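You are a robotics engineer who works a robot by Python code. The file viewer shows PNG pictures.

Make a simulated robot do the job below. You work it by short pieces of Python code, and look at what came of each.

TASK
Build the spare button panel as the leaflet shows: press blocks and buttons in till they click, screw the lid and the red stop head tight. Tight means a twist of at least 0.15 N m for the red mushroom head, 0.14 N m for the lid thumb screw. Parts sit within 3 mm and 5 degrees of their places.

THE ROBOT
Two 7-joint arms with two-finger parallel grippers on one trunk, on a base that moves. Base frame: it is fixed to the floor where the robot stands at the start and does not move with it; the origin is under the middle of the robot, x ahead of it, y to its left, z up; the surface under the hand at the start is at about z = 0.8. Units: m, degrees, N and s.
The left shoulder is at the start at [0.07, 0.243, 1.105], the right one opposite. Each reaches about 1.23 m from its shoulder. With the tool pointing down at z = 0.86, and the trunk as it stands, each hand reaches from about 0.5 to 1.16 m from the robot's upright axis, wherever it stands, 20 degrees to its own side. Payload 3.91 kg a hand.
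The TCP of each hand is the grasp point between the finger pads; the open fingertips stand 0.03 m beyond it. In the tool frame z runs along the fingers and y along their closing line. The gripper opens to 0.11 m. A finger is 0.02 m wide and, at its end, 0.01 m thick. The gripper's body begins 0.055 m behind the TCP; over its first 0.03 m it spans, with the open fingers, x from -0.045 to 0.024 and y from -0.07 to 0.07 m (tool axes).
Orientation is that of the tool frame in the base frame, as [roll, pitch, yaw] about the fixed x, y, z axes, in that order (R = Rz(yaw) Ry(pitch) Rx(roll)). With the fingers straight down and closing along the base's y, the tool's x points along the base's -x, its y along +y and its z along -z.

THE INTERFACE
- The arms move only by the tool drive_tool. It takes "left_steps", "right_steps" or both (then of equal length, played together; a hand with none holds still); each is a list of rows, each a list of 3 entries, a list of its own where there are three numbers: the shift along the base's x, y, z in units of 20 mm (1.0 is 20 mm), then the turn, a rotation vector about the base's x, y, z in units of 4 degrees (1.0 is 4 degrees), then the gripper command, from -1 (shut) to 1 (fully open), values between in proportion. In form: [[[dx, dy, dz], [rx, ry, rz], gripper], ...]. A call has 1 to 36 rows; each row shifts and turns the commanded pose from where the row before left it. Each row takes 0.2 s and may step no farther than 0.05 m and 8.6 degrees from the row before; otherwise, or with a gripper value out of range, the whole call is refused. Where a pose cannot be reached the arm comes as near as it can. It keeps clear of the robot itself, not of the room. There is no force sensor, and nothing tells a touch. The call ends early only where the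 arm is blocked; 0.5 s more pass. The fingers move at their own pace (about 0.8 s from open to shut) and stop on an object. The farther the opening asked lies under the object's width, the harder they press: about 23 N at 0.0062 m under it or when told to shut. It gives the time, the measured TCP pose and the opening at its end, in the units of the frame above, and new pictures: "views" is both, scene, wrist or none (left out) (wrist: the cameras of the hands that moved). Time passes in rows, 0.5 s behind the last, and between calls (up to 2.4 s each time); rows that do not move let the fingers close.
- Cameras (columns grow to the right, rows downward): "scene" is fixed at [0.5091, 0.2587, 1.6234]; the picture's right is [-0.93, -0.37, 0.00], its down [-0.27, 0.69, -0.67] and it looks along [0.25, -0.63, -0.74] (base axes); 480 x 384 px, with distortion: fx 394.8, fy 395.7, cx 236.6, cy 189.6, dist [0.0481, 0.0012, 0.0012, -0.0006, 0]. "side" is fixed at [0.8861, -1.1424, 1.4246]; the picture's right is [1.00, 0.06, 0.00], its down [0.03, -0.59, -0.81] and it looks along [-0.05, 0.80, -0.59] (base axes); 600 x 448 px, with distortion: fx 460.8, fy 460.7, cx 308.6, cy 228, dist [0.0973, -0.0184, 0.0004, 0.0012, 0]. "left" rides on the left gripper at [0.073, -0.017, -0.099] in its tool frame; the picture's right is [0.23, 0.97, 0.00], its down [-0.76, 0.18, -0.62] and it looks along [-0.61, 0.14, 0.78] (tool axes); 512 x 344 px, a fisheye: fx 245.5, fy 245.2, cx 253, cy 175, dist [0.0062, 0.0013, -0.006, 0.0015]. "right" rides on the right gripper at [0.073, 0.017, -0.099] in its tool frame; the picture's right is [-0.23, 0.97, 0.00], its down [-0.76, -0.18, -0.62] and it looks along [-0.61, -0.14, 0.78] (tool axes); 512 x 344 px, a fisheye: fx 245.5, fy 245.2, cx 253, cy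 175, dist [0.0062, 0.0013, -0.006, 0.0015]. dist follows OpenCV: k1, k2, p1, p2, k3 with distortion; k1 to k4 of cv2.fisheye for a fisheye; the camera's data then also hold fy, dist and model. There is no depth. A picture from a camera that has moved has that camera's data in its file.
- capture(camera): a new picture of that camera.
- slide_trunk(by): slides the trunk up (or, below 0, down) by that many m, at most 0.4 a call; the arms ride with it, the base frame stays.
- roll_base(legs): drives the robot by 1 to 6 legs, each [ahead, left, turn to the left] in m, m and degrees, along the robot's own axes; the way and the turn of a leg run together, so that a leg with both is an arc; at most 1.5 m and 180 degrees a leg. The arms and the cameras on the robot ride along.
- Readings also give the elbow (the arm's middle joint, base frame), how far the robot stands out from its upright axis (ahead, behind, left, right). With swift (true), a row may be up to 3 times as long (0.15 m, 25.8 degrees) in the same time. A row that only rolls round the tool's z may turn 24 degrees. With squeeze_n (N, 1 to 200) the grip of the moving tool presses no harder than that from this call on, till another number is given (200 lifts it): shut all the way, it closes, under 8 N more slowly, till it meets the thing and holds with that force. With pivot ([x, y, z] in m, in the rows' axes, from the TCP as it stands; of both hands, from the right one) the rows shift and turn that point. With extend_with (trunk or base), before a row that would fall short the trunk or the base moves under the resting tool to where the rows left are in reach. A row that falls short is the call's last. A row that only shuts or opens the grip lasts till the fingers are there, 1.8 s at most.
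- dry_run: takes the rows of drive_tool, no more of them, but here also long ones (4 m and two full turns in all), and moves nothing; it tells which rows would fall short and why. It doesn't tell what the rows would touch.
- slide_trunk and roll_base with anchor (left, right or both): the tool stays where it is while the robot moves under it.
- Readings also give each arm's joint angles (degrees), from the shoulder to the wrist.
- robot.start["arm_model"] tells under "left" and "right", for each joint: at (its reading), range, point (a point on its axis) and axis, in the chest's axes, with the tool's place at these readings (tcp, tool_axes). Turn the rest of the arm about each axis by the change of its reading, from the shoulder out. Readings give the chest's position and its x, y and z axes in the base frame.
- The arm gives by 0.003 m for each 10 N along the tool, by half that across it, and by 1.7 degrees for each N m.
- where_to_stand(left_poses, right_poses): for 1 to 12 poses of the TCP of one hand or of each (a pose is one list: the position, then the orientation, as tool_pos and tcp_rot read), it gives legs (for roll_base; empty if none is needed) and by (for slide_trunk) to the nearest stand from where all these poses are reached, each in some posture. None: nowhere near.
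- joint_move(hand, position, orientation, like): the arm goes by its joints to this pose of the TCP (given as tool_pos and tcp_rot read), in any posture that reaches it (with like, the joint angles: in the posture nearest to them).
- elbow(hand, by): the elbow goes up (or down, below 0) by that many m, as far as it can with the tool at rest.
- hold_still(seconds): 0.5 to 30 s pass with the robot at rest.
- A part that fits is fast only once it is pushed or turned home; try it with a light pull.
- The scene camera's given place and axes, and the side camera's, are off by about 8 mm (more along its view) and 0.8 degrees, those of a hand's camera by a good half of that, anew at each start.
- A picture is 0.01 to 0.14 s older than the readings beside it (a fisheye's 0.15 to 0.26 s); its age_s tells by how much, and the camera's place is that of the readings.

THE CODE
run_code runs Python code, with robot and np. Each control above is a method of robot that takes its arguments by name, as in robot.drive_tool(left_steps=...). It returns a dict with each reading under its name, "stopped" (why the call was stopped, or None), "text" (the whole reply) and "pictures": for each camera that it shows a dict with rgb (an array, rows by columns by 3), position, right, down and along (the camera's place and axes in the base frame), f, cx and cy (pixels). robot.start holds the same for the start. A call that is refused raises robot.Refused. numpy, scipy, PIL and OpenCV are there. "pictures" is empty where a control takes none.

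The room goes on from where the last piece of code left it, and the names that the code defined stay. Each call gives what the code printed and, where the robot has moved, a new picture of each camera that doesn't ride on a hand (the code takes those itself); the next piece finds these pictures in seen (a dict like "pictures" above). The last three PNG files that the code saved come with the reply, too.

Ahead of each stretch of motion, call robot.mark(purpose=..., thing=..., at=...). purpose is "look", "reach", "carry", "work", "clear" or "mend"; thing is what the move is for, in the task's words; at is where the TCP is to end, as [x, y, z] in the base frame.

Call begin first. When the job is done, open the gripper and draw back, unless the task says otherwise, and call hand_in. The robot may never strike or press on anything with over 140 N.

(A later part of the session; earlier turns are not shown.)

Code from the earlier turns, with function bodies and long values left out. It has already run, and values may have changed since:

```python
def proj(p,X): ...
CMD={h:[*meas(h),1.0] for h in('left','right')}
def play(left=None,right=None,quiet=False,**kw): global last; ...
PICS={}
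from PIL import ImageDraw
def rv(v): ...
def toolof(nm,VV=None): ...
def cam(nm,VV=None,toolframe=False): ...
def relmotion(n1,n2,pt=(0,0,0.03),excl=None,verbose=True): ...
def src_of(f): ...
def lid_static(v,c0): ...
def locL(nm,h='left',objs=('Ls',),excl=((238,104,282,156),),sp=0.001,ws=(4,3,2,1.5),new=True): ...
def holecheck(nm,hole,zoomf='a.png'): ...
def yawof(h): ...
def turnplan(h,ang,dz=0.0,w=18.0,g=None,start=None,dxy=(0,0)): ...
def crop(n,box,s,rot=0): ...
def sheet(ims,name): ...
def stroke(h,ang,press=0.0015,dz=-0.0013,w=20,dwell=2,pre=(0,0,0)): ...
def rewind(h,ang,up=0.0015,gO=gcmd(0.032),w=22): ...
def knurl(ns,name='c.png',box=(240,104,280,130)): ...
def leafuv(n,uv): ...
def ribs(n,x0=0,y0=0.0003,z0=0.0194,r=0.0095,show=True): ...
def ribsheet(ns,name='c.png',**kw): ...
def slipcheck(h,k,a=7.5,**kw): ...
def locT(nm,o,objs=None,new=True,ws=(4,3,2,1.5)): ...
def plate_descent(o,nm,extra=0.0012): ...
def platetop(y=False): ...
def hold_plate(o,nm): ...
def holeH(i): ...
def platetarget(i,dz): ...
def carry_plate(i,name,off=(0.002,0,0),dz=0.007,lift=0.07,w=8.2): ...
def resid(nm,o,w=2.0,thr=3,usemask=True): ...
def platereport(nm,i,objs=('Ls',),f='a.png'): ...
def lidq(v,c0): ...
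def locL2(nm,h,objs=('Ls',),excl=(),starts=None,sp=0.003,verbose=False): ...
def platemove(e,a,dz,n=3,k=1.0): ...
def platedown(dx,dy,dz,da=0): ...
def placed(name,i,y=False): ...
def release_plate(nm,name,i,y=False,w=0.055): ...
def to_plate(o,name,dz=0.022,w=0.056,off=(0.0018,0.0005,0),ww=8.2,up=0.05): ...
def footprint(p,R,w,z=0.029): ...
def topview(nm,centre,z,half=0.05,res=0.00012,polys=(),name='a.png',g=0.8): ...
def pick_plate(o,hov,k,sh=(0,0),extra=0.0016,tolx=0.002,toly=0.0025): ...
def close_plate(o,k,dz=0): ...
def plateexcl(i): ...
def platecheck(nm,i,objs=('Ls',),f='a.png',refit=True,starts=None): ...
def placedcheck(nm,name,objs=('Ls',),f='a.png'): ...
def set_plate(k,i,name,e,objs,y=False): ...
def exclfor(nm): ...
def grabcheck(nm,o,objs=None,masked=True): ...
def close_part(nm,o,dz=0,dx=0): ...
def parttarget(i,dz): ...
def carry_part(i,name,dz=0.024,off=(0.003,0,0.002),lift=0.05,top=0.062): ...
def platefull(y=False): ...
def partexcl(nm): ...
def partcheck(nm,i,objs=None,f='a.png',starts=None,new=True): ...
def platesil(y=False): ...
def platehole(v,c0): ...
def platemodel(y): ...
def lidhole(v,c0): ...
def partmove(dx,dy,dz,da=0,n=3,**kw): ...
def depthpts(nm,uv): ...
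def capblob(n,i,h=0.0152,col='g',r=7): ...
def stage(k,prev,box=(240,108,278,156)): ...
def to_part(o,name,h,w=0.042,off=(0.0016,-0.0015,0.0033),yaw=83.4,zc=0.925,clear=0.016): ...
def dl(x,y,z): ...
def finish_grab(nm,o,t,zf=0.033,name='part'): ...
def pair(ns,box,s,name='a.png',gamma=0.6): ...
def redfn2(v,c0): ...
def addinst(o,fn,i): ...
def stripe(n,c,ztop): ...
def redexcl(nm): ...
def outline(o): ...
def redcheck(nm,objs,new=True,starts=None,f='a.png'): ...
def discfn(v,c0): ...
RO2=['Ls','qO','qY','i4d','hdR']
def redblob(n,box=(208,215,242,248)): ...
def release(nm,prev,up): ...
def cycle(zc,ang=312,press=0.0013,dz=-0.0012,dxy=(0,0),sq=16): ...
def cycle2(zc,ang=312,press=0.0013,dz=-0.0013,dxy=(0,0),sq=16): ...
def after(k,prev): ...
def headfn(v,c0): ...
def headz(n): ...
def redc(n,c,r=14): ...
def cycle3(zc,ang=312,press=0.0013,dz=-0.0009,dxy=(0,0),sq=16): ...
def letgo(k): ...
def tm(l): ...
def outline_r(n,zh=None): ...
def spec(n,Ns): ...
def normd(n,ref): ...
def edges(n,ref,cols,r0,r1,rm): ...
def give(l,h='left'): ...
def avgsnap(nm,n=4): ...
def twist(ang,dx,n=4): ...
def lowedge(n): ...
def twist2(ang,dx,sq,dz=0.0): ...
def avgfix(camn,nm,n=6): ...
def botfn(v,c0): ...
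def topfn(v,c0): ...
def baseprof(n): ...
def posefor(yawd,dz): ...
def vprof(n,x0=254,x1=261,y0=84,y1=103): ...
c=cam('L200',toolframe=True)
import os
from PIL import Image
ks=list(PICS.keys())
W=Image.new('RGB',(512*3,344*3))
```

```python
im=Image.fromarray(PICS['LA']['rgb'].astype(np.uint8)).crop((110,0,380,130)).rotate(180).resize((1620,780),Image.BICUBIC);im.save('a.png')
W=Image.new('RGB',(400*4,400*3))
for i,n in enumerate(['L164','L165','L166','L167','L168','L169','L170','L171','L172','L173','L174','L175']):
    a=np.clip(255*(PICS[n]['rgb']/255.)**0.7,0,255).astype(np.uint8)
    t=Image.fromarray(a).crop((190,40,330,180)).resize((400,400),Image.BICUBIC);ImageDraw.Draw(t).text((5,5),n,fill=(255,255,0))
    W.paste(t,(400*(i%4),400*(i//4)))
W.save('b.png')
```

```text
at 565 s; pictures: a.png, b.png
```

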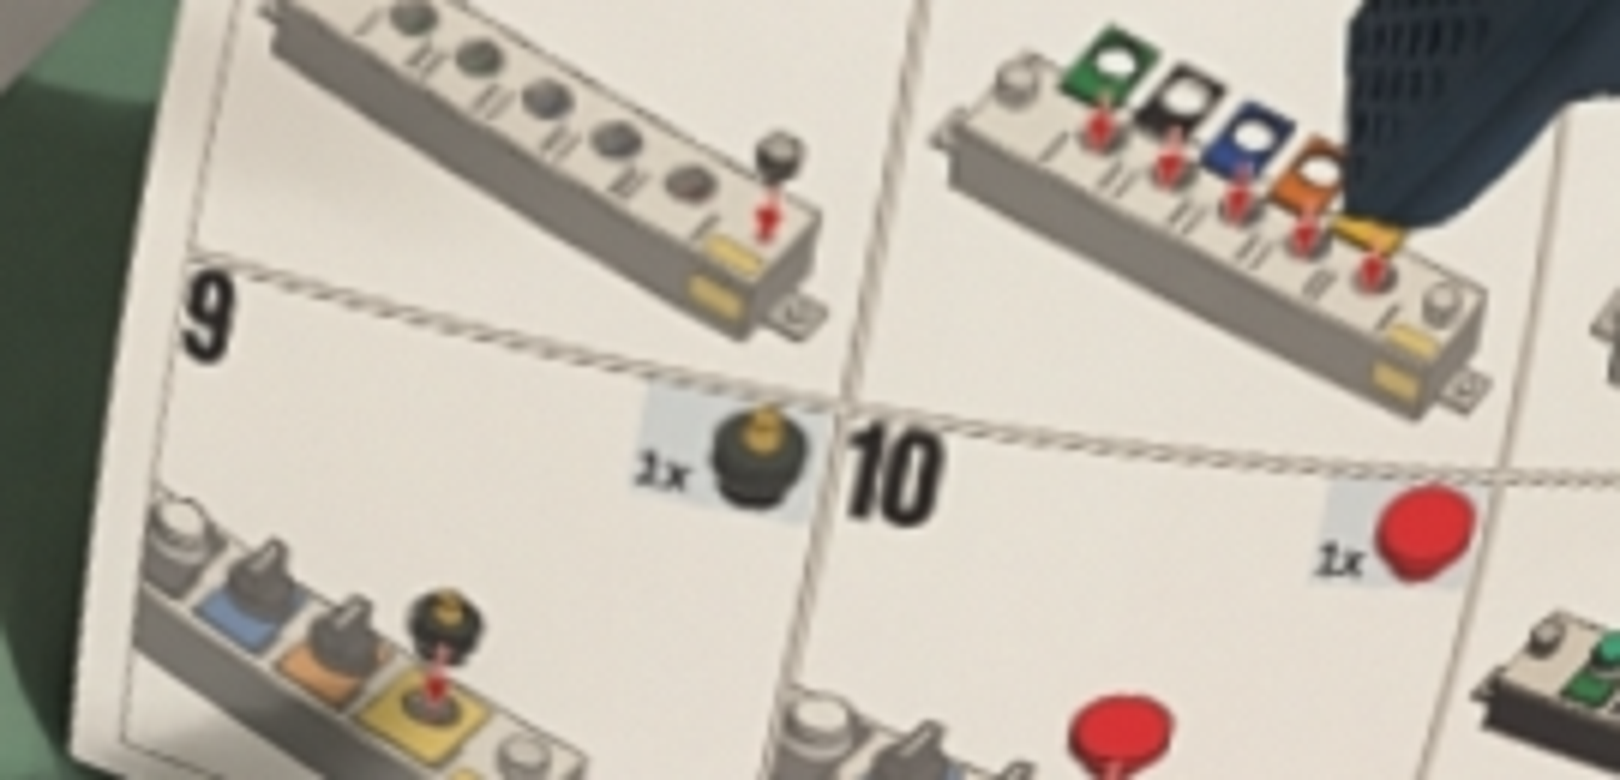

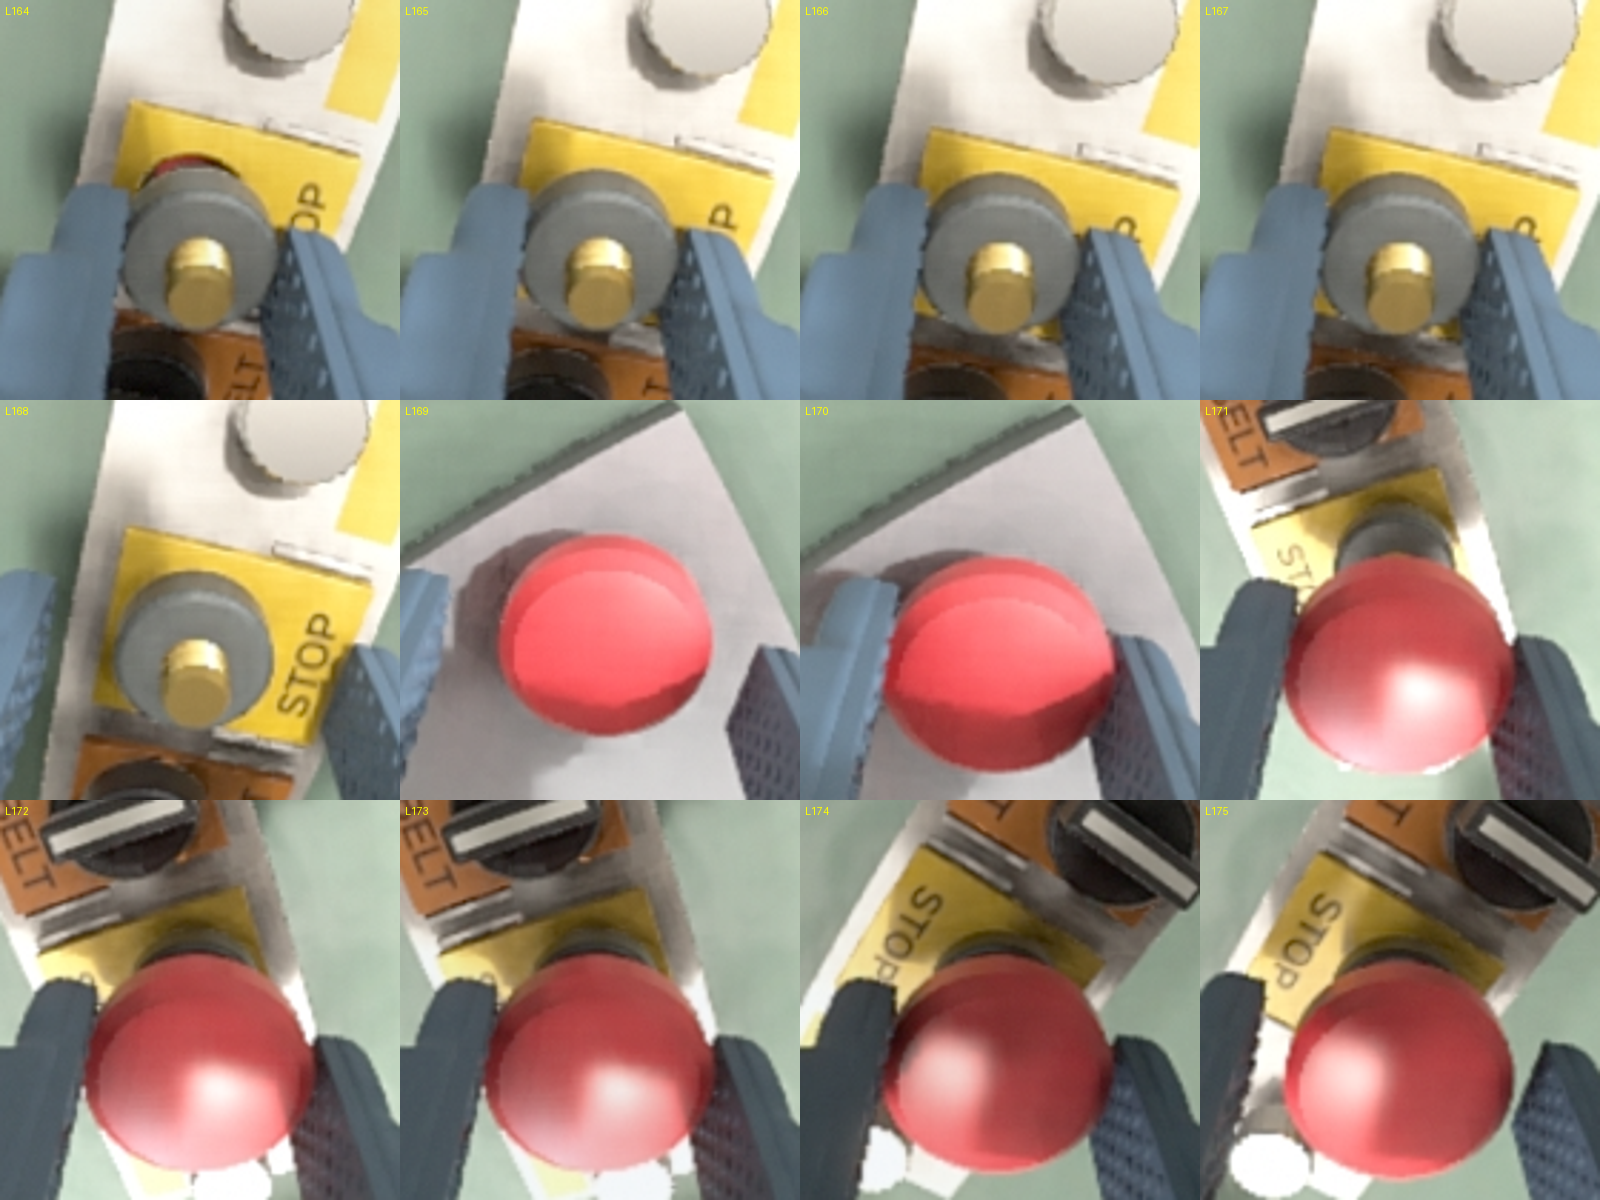

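```python
p,Rc_,g=CMD['left']
tgt=p+[0.0011,-0.0001,-0.0025]
robot.mark(purpose='mend',thing='stop base with red head',at=[float(x) for x in tgt])
pl=[(p+[0.0008,-0.0001,-0.0002],Rc_,g),(p+[0.0011,-0.0001,-0.0012],Rc_,g),(tgt,Rc_,g)]
play(left=pl+[pl[-1]]*2)
avgsnap('L201',4);avgfix('side','sd201',4)
redcheck('L201',RO2,new=False)
relmotion('L200','L201',excl=[(170,85,330,200)])
print(lowedge('L200').mean(),lowedge('L201').mean())
pair(['L200','L201'],(190,40,330,190),5.5,'b.png')
```

```text
t 566.2 stopped None
  left [ 0.6968 -0.4428  0.9089] gap 0.0382 err mm [-2.  -0.6 -1.1] deg [ 0.1 -0.1 -0.1] q [  96.   10.  -96.  111.  -86.   83. -122.] elb [0.7457, 0.0574, 1.1628]
grain 4.05
[(117, 207, [697.1, -444.3, 908.6]), (117, 207, [697.1, -444.3, 908.6]), (116, 207, [697.1, -444.3, 908.6])]
L201 tool [ 0.6971 -0.4443  0.9086] minus cmd mm [-1.6 -2.1 -1.4] deg [-0.   -0.05 -0.  ] | reading-cam [-0.3  1.5  0.3]
head foot minus base top (base axes), mm [ 0.21 -0.86 11.74] tilt [-0.   -0.05  0.  ]
rel L200 L201 mm [ 1.49 -0.84 -2.44] deg [-0.06  0.04 -0.06] n 109 med 0.138
176.30121271759546 176.2524534926662
at 566 s; pictures: scene, side, a.png, b.png
```

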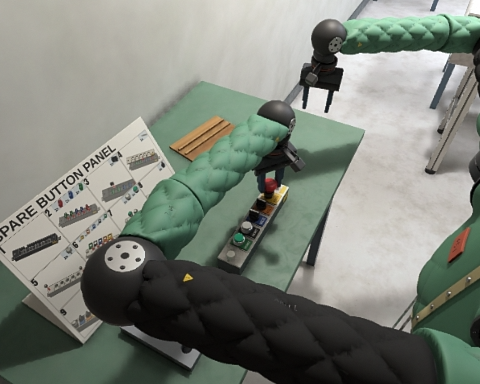

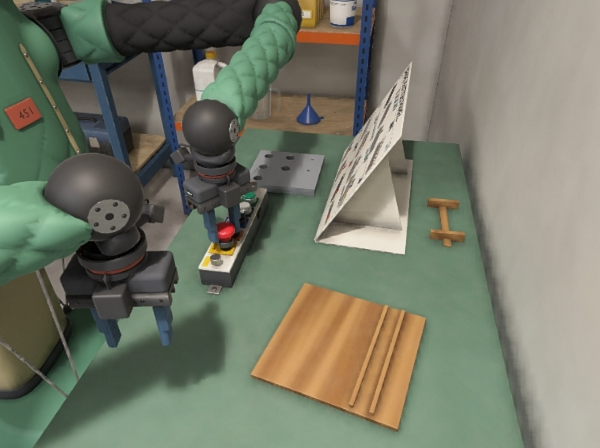

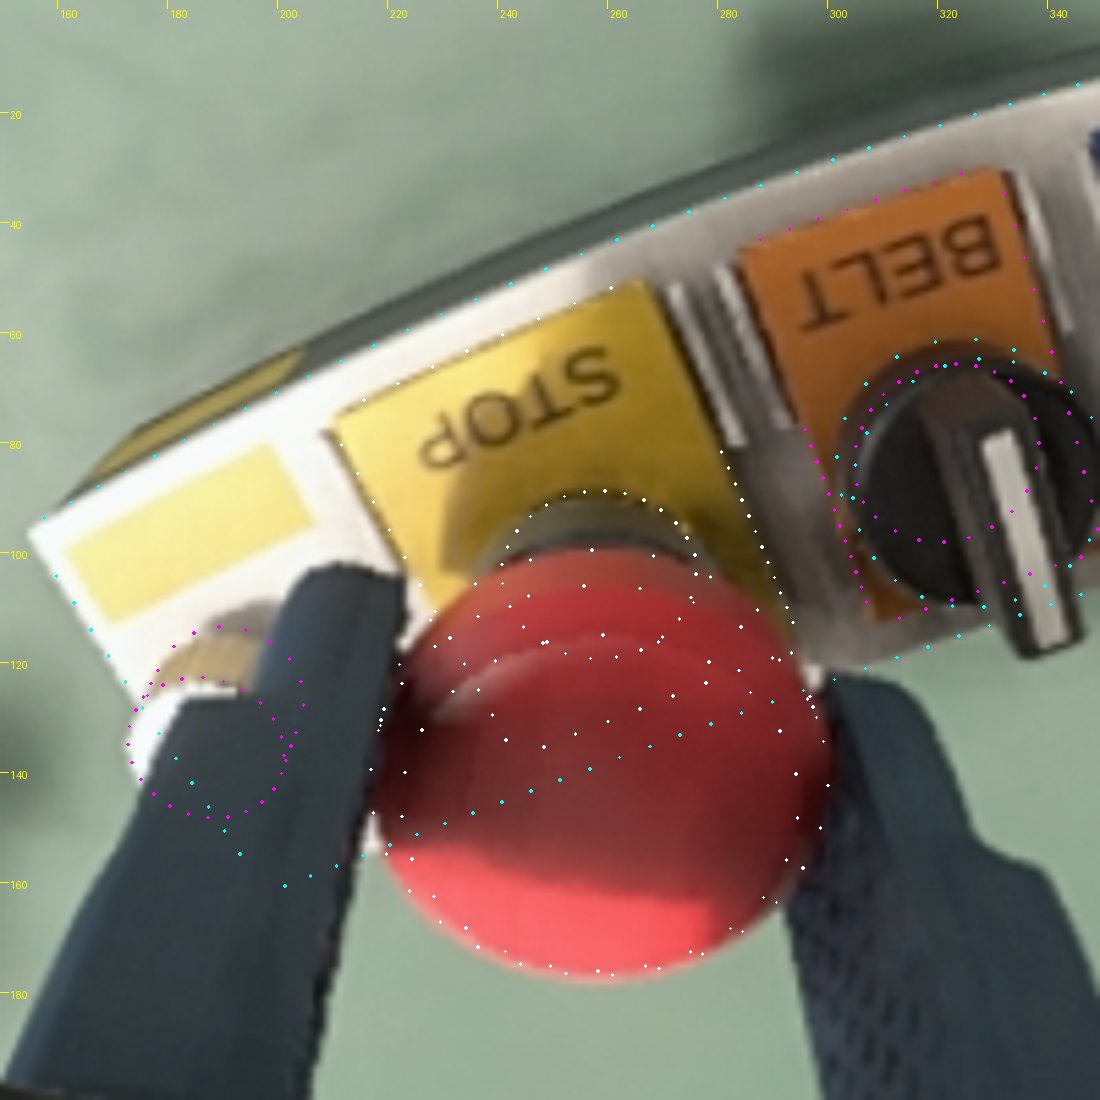

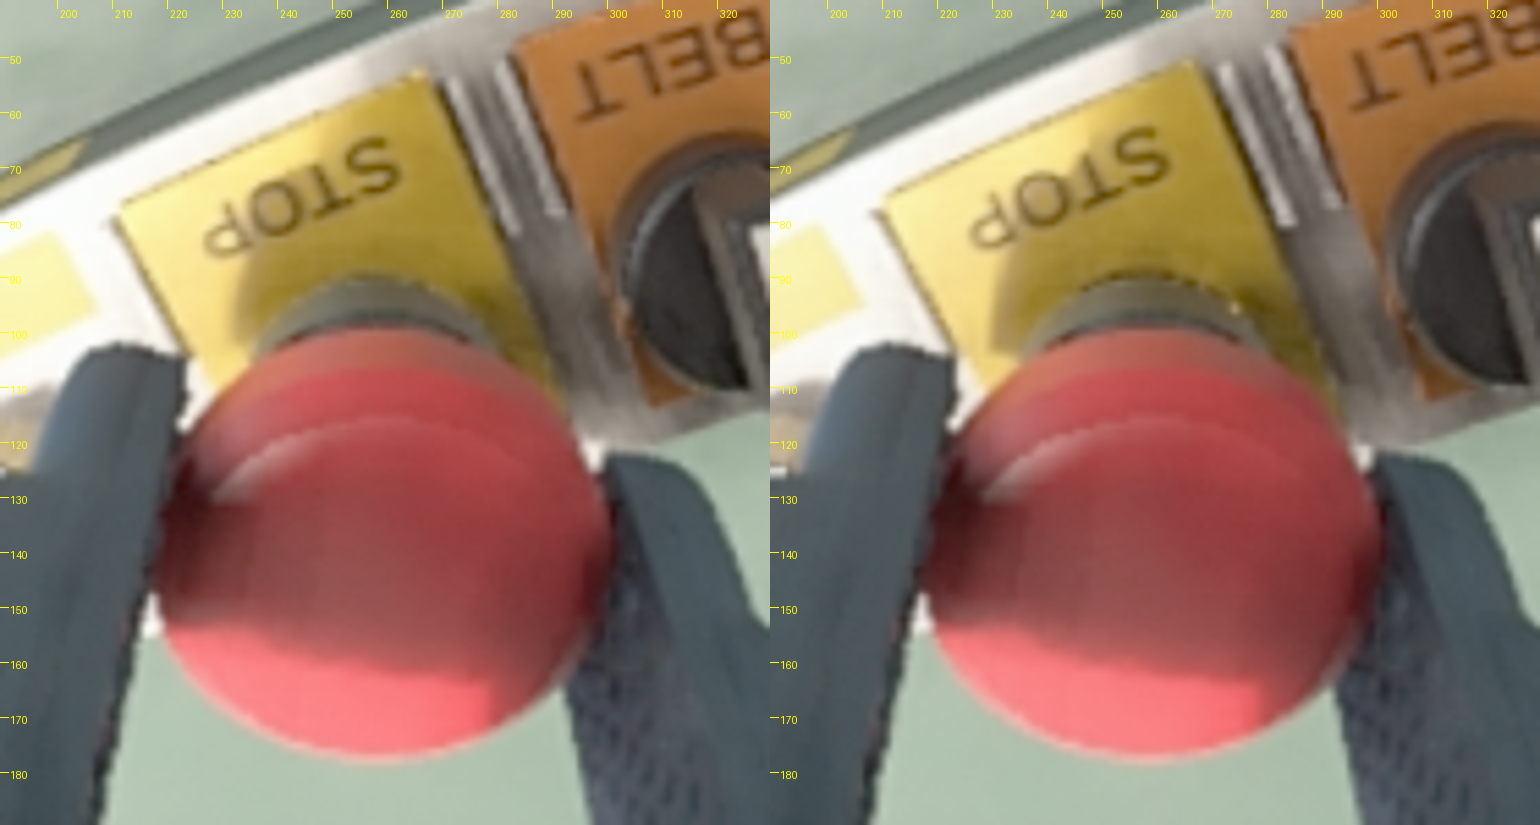

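```python
p,Rc_,g=CMD['left']
tgt=np.array([p[0]-0.0001,p[1]+0.0005,0.8992])
robot.mark(purpose='mend',thing='stop base with red head',at=[float(x) for x in tgt])
pl=[(p+(tgt-p)*np.array([min(1,2.5*k),min(1,2.5*k),k]),Rc_,g) for k in(0.12,0.32,0.55,0.76,0.92,1.0)]
play(left=pl+[pl[-1]]*2)
avgsnap('L202',4);avgfix('side','sd202',4)
redcheck('L202',RO2,new=False)
relmotion('L201','L202',excl=[(170,85,330,200)])
print(lowedge('L201').mean(),lowedge('L202').mean());baseprof('sd202')
pair(['L201','L202'],(190,40,330,190),5.5,'b.png')
```

```text
t 567.9 stopped None
  left [ 0.6979 -0.4415  0.8992] gap 0.0382 err mm [-0.8  0.2  0. ] deg [ 0.  -0.  -0.1] q [  96.   10.  -97.  111.  -87.   82. -122.] elb [0.7445, 0.0545, 1.1589]
grain 1.19
[(108, 192, [698.0, -443.6, 898.7]), (108, 192, [698.0, -443.6, 898.7]), (108, 192, [698.0, -443.6, 898.7])]
L202 tool [ 0.698  -0.4436  0.8987] minus cmd mm [-0.7 -1.9 -0.5] deg [-0.03 -0.   -0.05] | reading-cam [-0.1  2.1  0.5]
head foot minus base top (base axes), mm [ 1.01 -0.17  1.84] tilt [-0.03 -0.   -0.  ]
rel L201 L202 mm [ 0.88  0.74 -9.7 ] deg [-0.04  0.49 -0.01] n 97 med 0.138
176.2524534926662 176.34522171536773
sd202 [26, 24, 34, 28, 46, 81, 64, 58, 57, 91, 142, 147, 133, 166] [226.74 235.   340.99]
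at 568 s; pictures: scene, side, a.png, b.png
```

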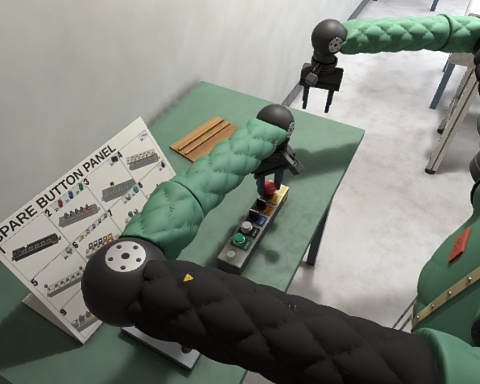

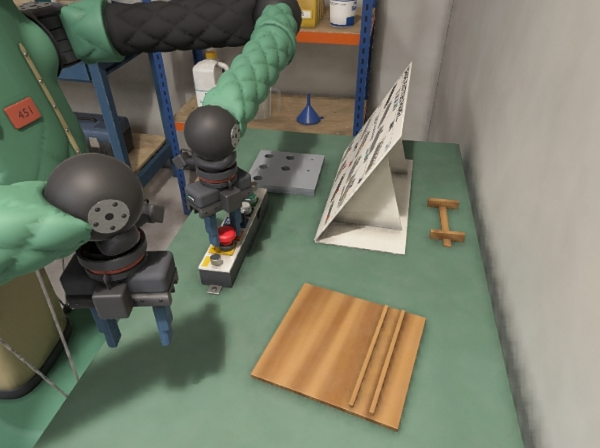

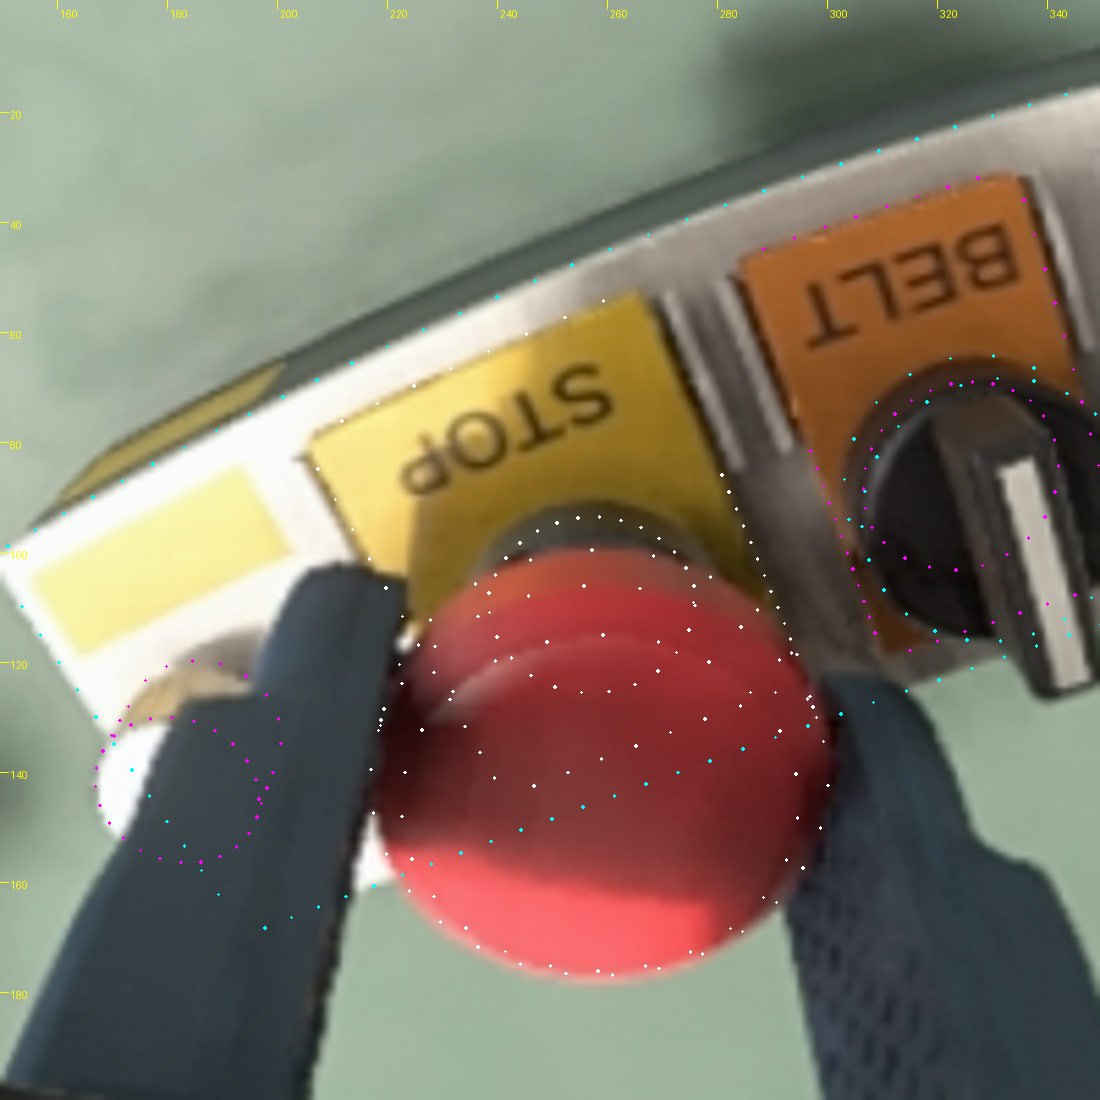

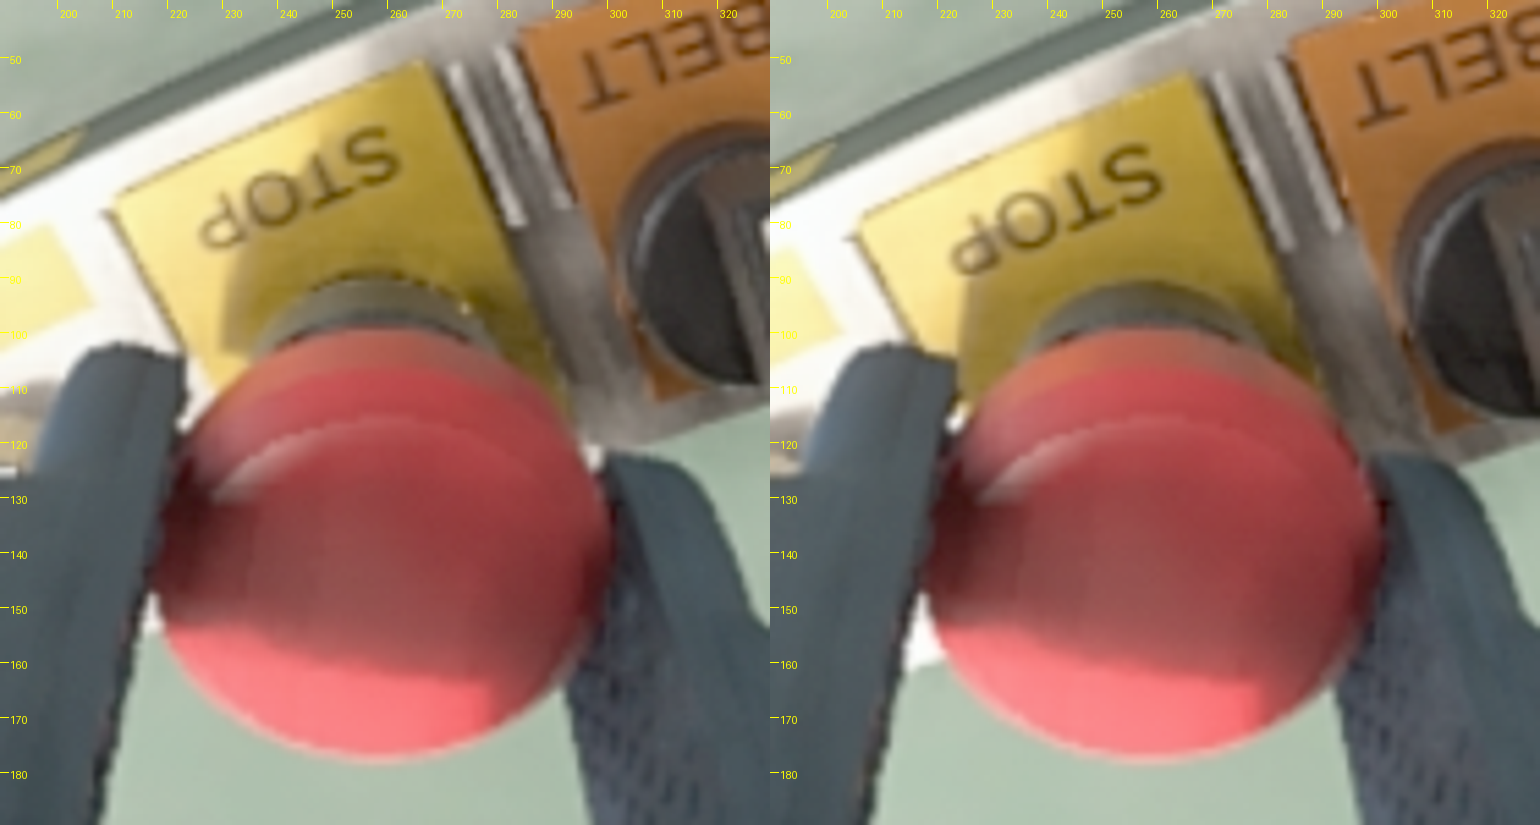

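```python
p,Rc_,g=CMD['left'];pS=p.copy()
tgt=np.array([p[0],p[1],0.8916])
robot.mark(purpose='work',thing='stop base with red head',at=[float(p[0]),float(p[1]),0.8987])
pl=[(p+(tgt-p)*k,Rc_,g) for k in(0.25,0.55,0.85,1.0)]
play(left=pl+[pl[-1]]*2)
avgsnap('L203',4);avgfix('side','sd203',4)
redcheck('L203',RO2,new=False)
relmotion('L202','L203',excl=[(170,85,330,200)])
print(lowedge('L202').mean(),lowedge('L203').mean());baseprof('sd203')
pair(['L202','L203'],(190,40,330,190),5.5,'b.png')
```

```text
t 569.2 stopped None
  left [ 0.6976 -0.4418  0.899 ] gap 0.0382 err mm [-1.1 -0.1  7.4] deg [ 0.1 -0.2 -0.1] q [  96.   10.  -97.  111.  -87.   82. -122.] elb [0.7486, 0.0563, 1.1539]
grain 2.07
[(107, 194, [698.1, -443.6, 897.5]), (105, 194, [698.0, -443.6, 897.7]), (105, 194, [698.0, -443.6, 897.7])]
L203 tool [ 0.6981 -0.4436  0.8975] minus cmd mm [-0.6 -1.9  5.9] deg [ 0.03 -0.23 -0.01] | reading-cam [-0.5  1.8  1.5]
head foot minus base top (base axes), mm [ 1.24 -0.13  0.7 ] tilt [ 0.03 -0.23  0.  ]
rel L202 L203 mm [ 0.1  -0.1  -0.72] deg [ 0.01 -0.13  0.02] n 117 med 0.134
176.34522171536773 176.45285465793168
sd203 [35, 24, 32, 28, 25, 73, 66, 62, 58, 76, 147, 150, 135, 167] [226.76 235.24 345.24]
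at 569 s; pictures: scene, side, a.png, b.png
```

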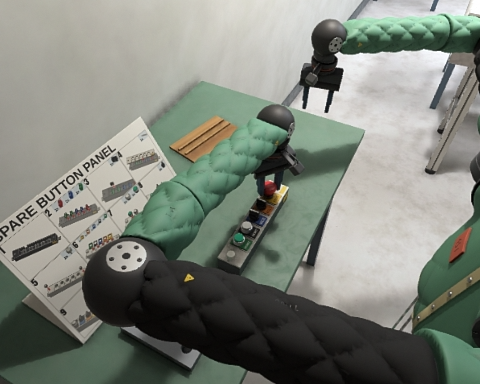

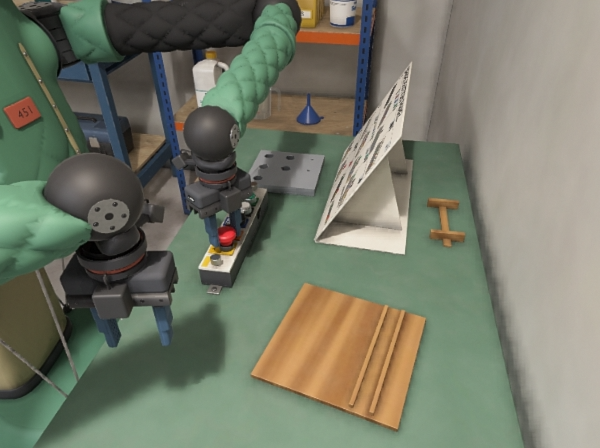

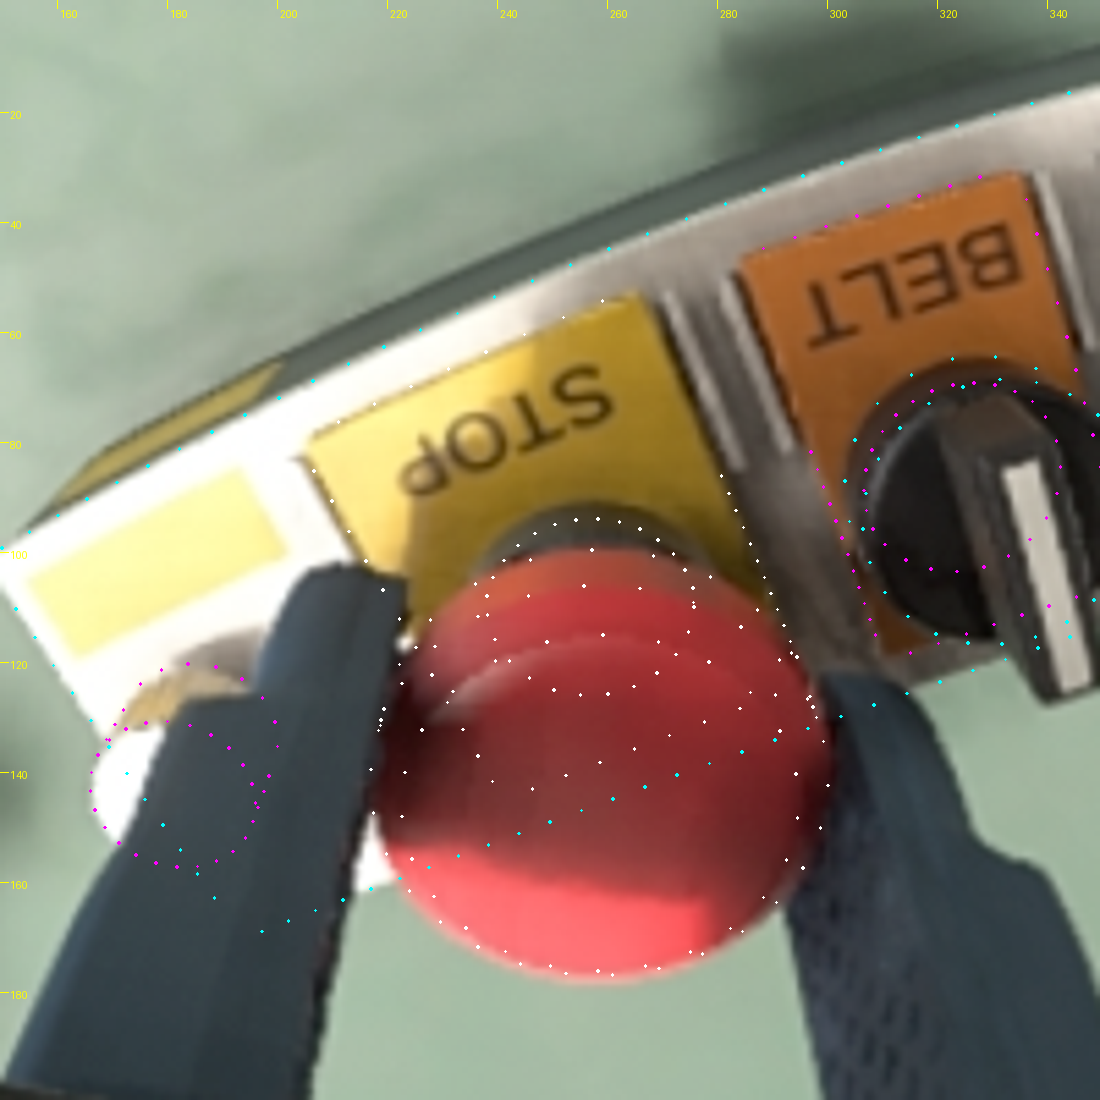

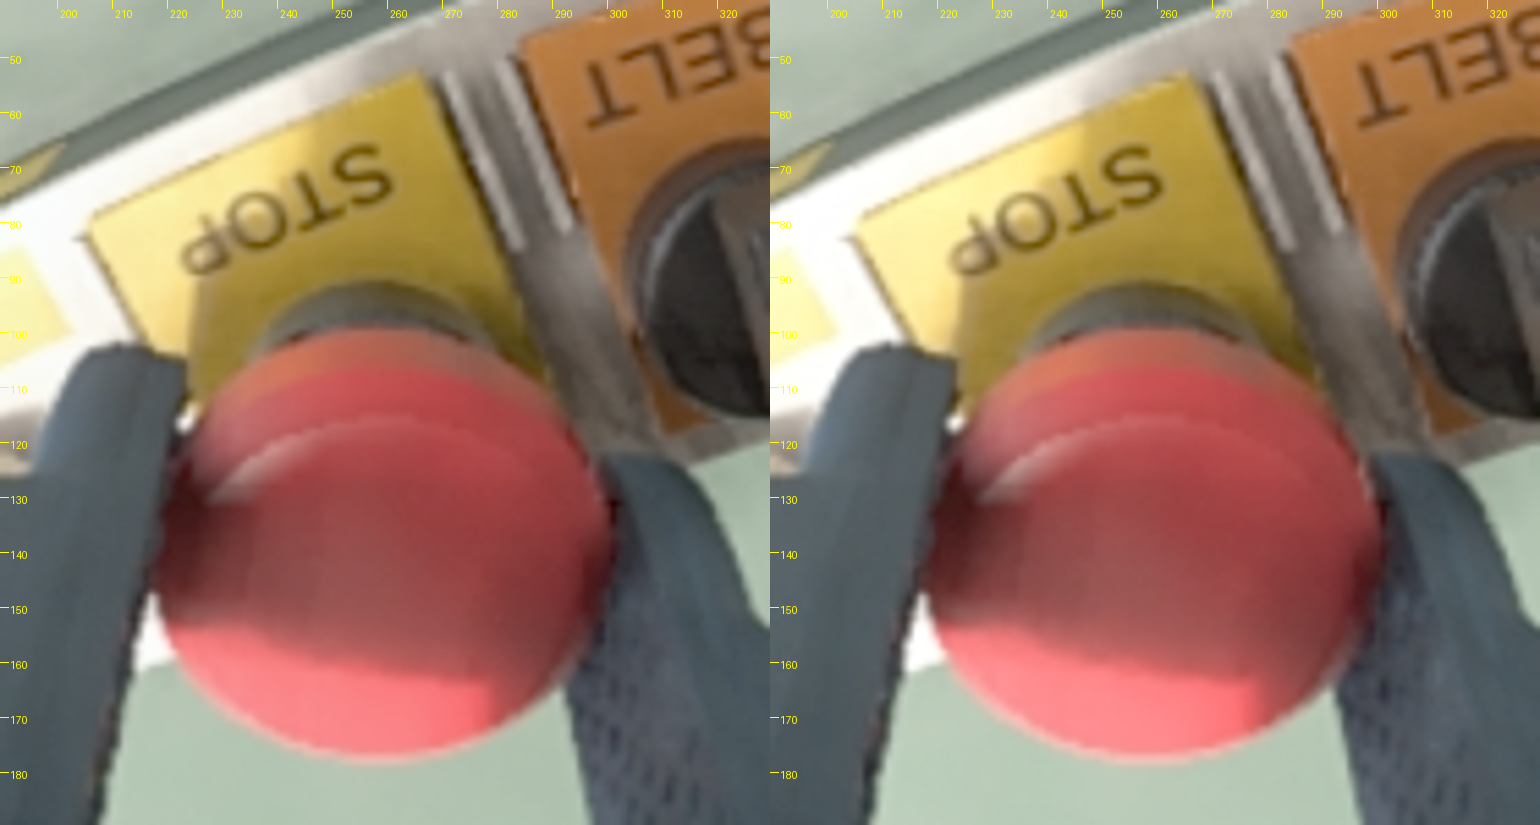

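```python
p,Rc_,g=CMD['left']
tgt=np.array([p[0],p[1],0.8974])
robot.mark(purpose='work',thing='stop base with red head',at=[float(p[0]),float(p[1]),0.8985])
pl=[(p+(tgt-p)*k,Rc_,g) for k in(0.3,0.7,1.0)]
play(left=pl+[pl[-1]],quiet=True)
play(left=[pl[-1]]*3,squeeze_n=8)
avgsnap('L204',4);avgfix('side','sd204',4)
redcheck('L204',RO2,new=False)
relmotion('L202','L204',excl=[(170,85,330,200)]);relmotion('L203','L204',excl=[(170,85,330,200)])
print(lowedge('L202').mean(),lowedge('L204').mean());baseprof('sd204')
pair(['L202','L204'],(190,40,330,190),5.5,'b.png');os.remove('a.png')
```

```text
t 570.8 stopped None
  left [ 0.6995 -0.442   0.8988] gap 0.0387 err mm [ 0.8 -0.3  1.4] deg [ 0.2 -0.1  0.1] q [  96.   10.  -97.  111.  -87.   82. -122.] elb [0.7485, 0.0577, 1.1572]
grain 5.22
[(100, 189, [698.1, -444.2, 897.8]), (99, 188, [698.1, -444.1, 898.0]), (97, 189, [698.1, -444.0, 898.2])]
L204 tool [ 0.6981 -0.4442  0.8978] minus cmd mm [-0.6 -2.5  0.4] deg [ 0.17 -0.13  0.02] | reading-cam [1.4 2.2 1. ]
head foot minus base top (base axes), mm [ 1.24 -0.61  0.98] tilt [ 0.17 -0.13 -0.  ]
rel L202 L204 mm [ 0.17 -0.46 -0.68] deg [ 0.16 -0.05  0.03] n 132 med 0.113
rel L203 L204 mm [ 0.07 -0.28 -0.13] deg [ 0.17  0.06 -0.  ] n 146 med 0.124
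176.34522171536773 176.44914442968326
sd204 [36, 24, 31, 29, 22, 68, 67, 61, 57, 70, 143, 150, 138, 166] [226.67 235.29 346.79]
at 571 s; pictures: scene, side, b.png
```

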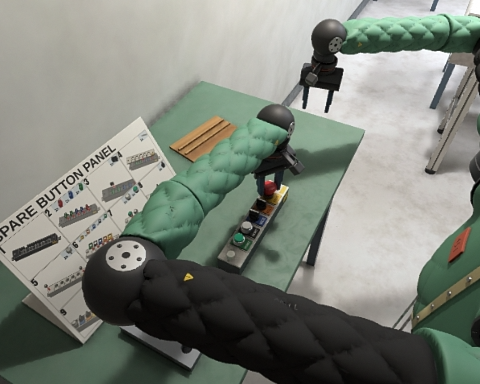

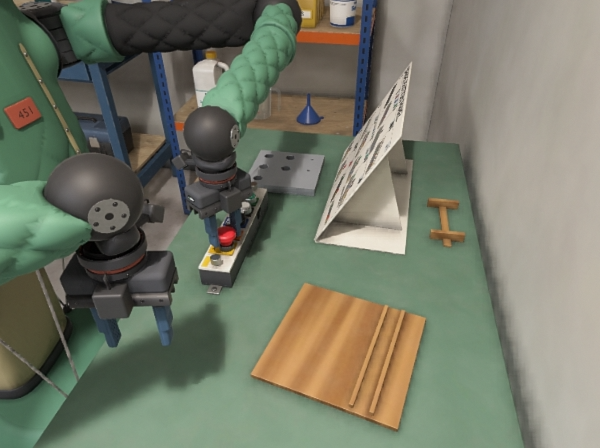

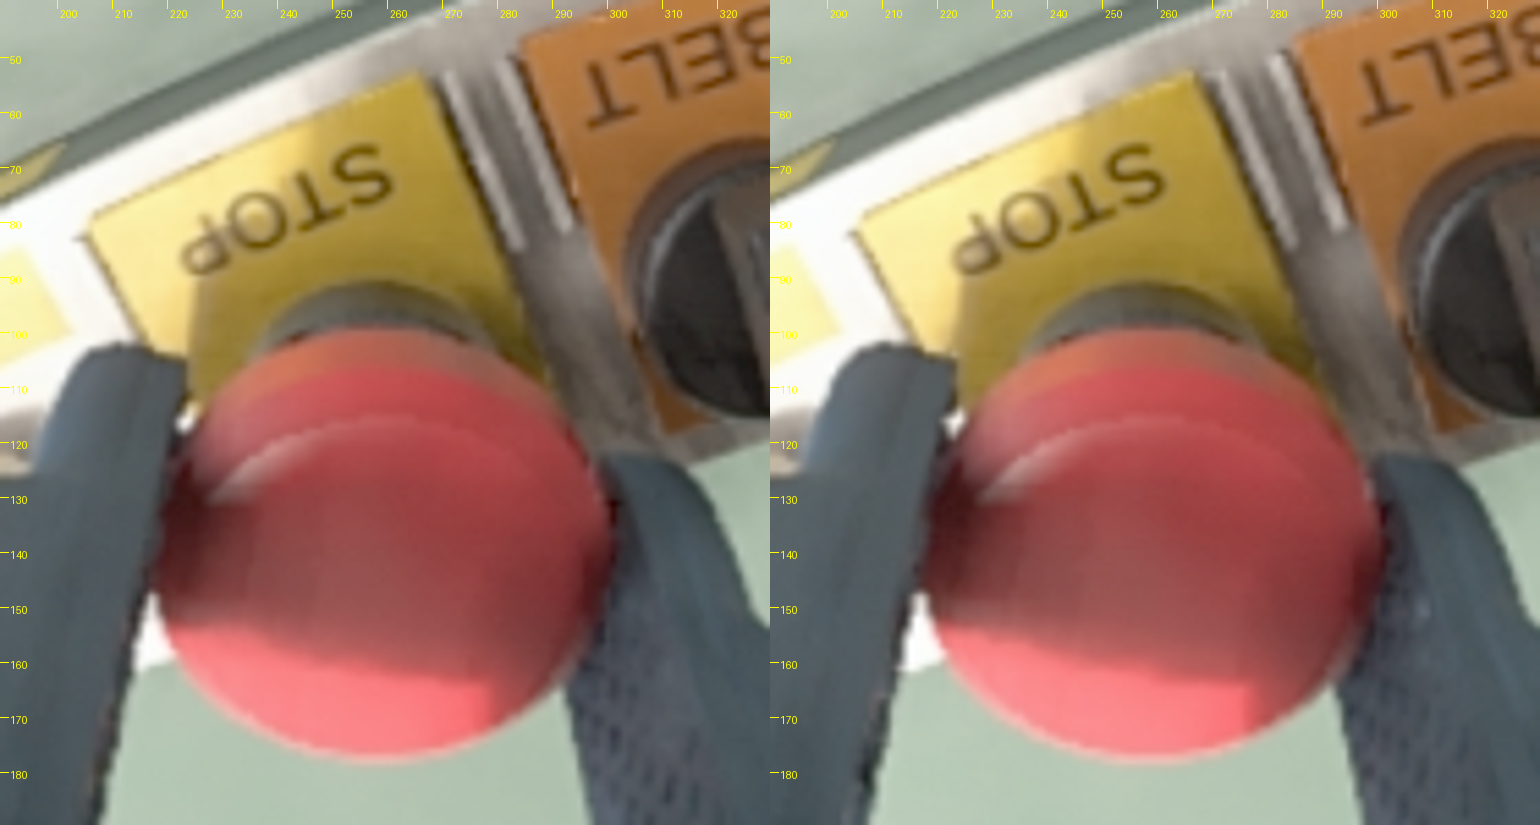

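```python
for n in [k for k in PICS if k.startswith('sd') and k[2:5].isdigit() and int(k[2:5])>=172]:
    L='L'+n[2:]
    s=''
    if L in PICS:
        t,R=toolof(L);s='cmd z %.4f fit %s gap %.4f yaw %.0f'%(PICS[L]['cmd'][0][2],np.round(t,4),PICS[L]['gap'],yawof(PICS[L]['cmd'][1]))
    print(n,redc(n,(224,234)),s)
```

```text
Traceback (most recent call last):
  File "code296", line 6, in <module>
    t,R=toolof(L);s='cmd z %.4f fit %s gap %.4f yaw %.0f'%(PICS[L]['cmd'][0][2],np.round(t,4),PICS[L]['gap'],yawof(PICS[L]['cmd'][1]))
                                                                                                             ~~~~~^^^^^^^^^^^^^^^^^^^
  File "code129", line 2, in yawof
    R=CMD[h][1];return np.degrees(np.arctan2(-R[1,0],-R[0,0]))
      ~~~^^^
TypeError: unhashable type: 'numpy.ndarray'
at 571 s; pictures: none, as the robot has not moved
```

```python
def yw(R): return np.degrees(np.arctan2(-R[1,0],-R[0,0]))
for n in [k for k in PICS if k.startswith('sd') and k[2:5].isdigit() and int(k[2:5])>=172]:
    L='L'+n[2:]
    s=''
    if L in PICS:
        try:
            t,R=toolof(L)
        except Exception as e: t=np.zeros(3)
        s='cmd z %.4f fit %s read z %.4f gap %.4f yaw %.0f low %.2f'%(PICS[L]['cmd'][0][2],np.round(t,4),PICS[L]['tp'][2],PICS[L]['gap'],yw(PICS[L]['cmd'][1]),lowedge(L).mean())
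    print(n,redc(n,(224,234)),s)
```

```text
sd172 [220.72 233.15 247.25] cmd z 0.9076 fit [ 0.6978 -0.4439  0.9093] read z 0.9102 gap 0.0385 yaw -128 low 168.33
sd173 [220.72 233.26 246.25] cmd z 0.9018 fit [ 0.6981 -0.4425  0.9107] read z 0.9099 gap 0.0385 yaw -128 low 168.85
sd174 [224.7  233.85 380.43] cmd z 0.9035 fit [ 0.6977 -0.4441  0.908 ] read z 0.9088 gap 0.0383 yaw -78 low 169.03
sd175 [225.31 233.61 402.91] cmd z 0.9058 fit [ 0.6973 -0.4434  0.9067] read z 0.9084 gap 0.0494 yaw -78 low 170.99
sd176 [224.57 234.34 388.81] cmd z 0.9033 fit [ 0.6972 -0.4438  0.9059] read z 0.9078 gap 0.0385 yaw -78 low 170.45
sd177 [224.53 234.42 383.97] cmd z 0.9020 fit [ 0.6987 -0.4441  0.9027] read z 0.9049 gap 0.0388 yaw -78 low 170.51
sd178 [224.56 234.46 386.66] cmd z 0.9020 fit [ 0.6981 -0.4443  0.9027] read z 0.9049 gap 0.0388 yaw -78 low 170.51
sd179 [224.66 234.45 384.52] cmd z 0.9020 fit [ 0.6976 -0.4438  0.905 ] read z 0.9049 gap 0.0388 yaw -78 low 170.29
sd180 [225.22 234.26 402.38] cmd z 0.9020 fit [ 0.6975 -0.4442  0.9027] read z 0.9028 gap 0.0498 yaw -78 low 172.75
sd181a [224.44 234.58 376.33] cmd z 0.9004 fit [ 0.6972 -0.4445  0.902 ] read z 0.9029 gap 0.0390 yaw -78 low 172.35
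sd181b [225.27 234.56 398.07] cmd z 0.9004 fit [ 0.6965 -0.4439  0.8996] read z 0.9012 gap 0.0501 yaw -78 low 176.65
sd182a [224.58 235.12 379.03] cmd z 0.9000 fit [ 0.6977 -0.4448  0.9006] read z 0.9002 gap 0.0390 yaw -78 low 173.59
sd182b [225.36 234.84 404.15] cmd z 0.9000 fit [ 0.697  -0.4443  0.8992] read z 0.8991 gap 0.0496 yaw -78 low 175.45
sd183a [224.53 235.15 377.48] cmd z 0.9003 fit [ 0.6974 -0.4441  0.9019] read z 0.9026 gap 0.0384 yaw -78 low 171.31
sd183b [225.38 234.93 403.02] cmd z 0.9003 fit [ 0.6973 -0.4444  0.8985] read z 0.9004 gap 0.0504 yaw -78 low 175.20
sd184a [224.57 235.31 377.55] cmd z 0.8999 fit [ 0.6976 -0.4448  0.901 ] read z 0.9017 gap 0.0383 yaw -78 low 172.42
sd184b [225.4  235.03 402.67] cmd z 0.8999 fit [ 0.6983 -0.4448  0.8972] read z 0.8993 gap 0.0503 yaw -78 low 175.63
sd185 [227.06 235.33 316.41] cmd z 0.9019 fit [ 0.6973 -0.4445  0.8998] read z 0.9023 gap 0.0384 yaw -33 low 174.47
sd188 [224.71 235.35 379.34] cmd z 0.9019 fit [ 0.6972 -0.444   0.9007] read z 0.9023 gap 0.0387 yaw -75 low 174.68
sd189 [224.42 234.74 380.26] cmd z 0.9041 fit [ 0.6981 -0.4426  0.9033] read z 0.9029 gap 0.0387 yaw -75 low 174.70
sd190 [223.64 229.77 382.49] cmd z 0.9166 fit [ 0.6973 -0.4444  0.9162] read z 0.9172 gap 0.0382 yaw -75 low 174.57
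sd191 [224.43 233.98 380.56] cmd z 0.9051 fit [ 0.6971 -0.4439  0.905 ] read z 0.9056 gap 0.0382 yaw -75 low 174.64
sd192 [224.61 235.3  379.43] cmd z 0.8932 fit [ 0.6969 -0.4434  0.8998] read z 0.9003 gap 0.0382 yaw -75 low 174.85
sd193 [224.57 235.03 378.06] cmd z 0.9021 fit [ 0.6975 -0.4414  0.9019] read z 0.9007 gap 0.0382 yaw -75 low 174.84
sd194 [224.55 234.42 379.38] cmd z 0.9036 fit [ 0.6979 -0.4412  0.9028] read z 0.9022 gap 0.0382 yaw -75 low 174.86
sd195 [223.15 226.7  297.11] cmd z 0.9276 fit [ 0.6968 -0.443   0.9273] read z 0.9266 gap 0.0382 yaw -75 low 174.84
sd196 [223.8  231.02 376.74] cmd z 0.9130 fit [ 0.6968 -0.4428  0.9119] read z 0.9114 gap 0.0382 yaw -75 low 174.89
sd197 [224.54 234.27 380.38] cmd z 0.9044 fit [ 0.6969 -0.443   0.9031] read z 0.9034 gap 0.0382 yaw -75 low 174.87
sd198_0 [224.92 235.18 378.09] cmd z 0.9000 fit [ 0.6984 -0.4415  0.9009] read z 0.9016 gap 0.0382 yaw -75 low 174.87
sd198_1 [224.97 235.23 377.73] cmd z 0.8965 fit [ 0.6985 -0.4416  0.8997] read z 0.9015 gap 0.0382 yaw -75 low 174.88
sd198_2 [224.98 235.33 377.89] cmd z 0.8930 fit [ 0.6982 -0.4417  0.8984] read z 0.9013 gap 0.0382 yaw -75 low 174.91
sd198_3 [224.97 235.38 378.72] cmd z 0.8905 fit [ 0.6989 -0.4424  0.8964] read z 0.8986 gap 0.0383 yaw -75 low 176.29
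sd199_0 [224.9  235.35 377.19] cmd z 0.8980 fit [ 0.6988 -0.4424  0.899 ] read z 0.8988 gap 0.0382 yaw -75 low 176.60
sd199_1 [224.95 234.62 376.99] cmd z 0.9013 fit [ 0.698  -0.4437  0.9002] read z 0.9005 gap 0.0382 yaw -75 low 176.59
sd200 [225.1  229.89 345.28] cmd z 0.9125 fit [ 0.6957 -0.4435  0.9112] read z 0.9110 gap 0.0382 yaw -43 low 176.30
sd201 [225.78 231.29 341.84] cmd z 0.9100 fit [ 0.6971 -0.4443  0.9086] read z 0.9089 gap 0.0382 yaw -43 low 176.25
sd202 [226.74 235.   340.99] cmd z 0.8992 fit [ 0.698  -0.4436  0.8987] read z 0.8992 gap 0.0382 yaw -43 low 176.35
sd203 [226.76 235.24 345.24] cmd z 0.8916 fit [ 0.6981 -0.4436  0.8975] read z 0.8990 gap 0.0382 yaw -43 low 176.45
sd204 [226.67 235.29 346.79] cmd z 0.8974 fit [ 0.6981 -0.4442  0.8978] read z 0.8988 gap 0.0387 yaw -43 low 176.45
at 571 s; pictures: none, as the robot has not moved
```

```python
p,Rc_,g=CMD['left']
robot.mark(purpose='work',thing='red mushroom head',at=[float(p[0]),float(p[1]),0.8972])
d=np.array([0,0,-0.0004])
pl=[(p+d,Rc_@rv([0,0,20*k]),g) for k in(0.1,0.3,0.55,0.8,0.95,1.0)]
play(left=pl+[pl[-1]]*3,squeeze_n=8)
avgsnap('L205',4);avgfix('side','sd205',4)
redcheck('L205',RO2,new=False)
print(lowedge('L204').mean(),lowedge('L205').mean());baseprof('sd205')
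pair(['L204','L205'],(190,40,330,190),5.5,'b.png')
```

```text
t 572.7 stopped None
  left [ 0.6992 -0.442   0.8984] gap 0.0387 err mm [ 0.5 -0.3  1.4] deg [ 0.2  0.  -0. ] q [  96.   10.  -96.  111.  -87.   83. -142.] elb [0.748, 0.0554, 1.1514]
grain 3.16
[(86, 168, [697.9, -444.0, 898.0]), (85, 168, [697.9, -444.0, 898.0]), (85, 168, [697.9, -443.9, 897.9])]
L205 tool [ 0.6979 -0.444   0.898 ] minus cmd mm [-0.8 -2.3  1. ] deg [0.17 0.01 0.11] | reading-cam [1.3 2.  0.4]
head foot minus base top (base axes), mm [ 0.64 -0.75  1.12] tilt [ 0.17  0.01 -0.  ]
176.44914442968326 177.22303156077874
sd205 [39, 28, 36, 35, 30, 77, 71, 66, 61, 73, 151, 160, 139, 161] [225.39 235.47 371.05]
at 573 s; pictures: scene, side, a.png, b.png
```

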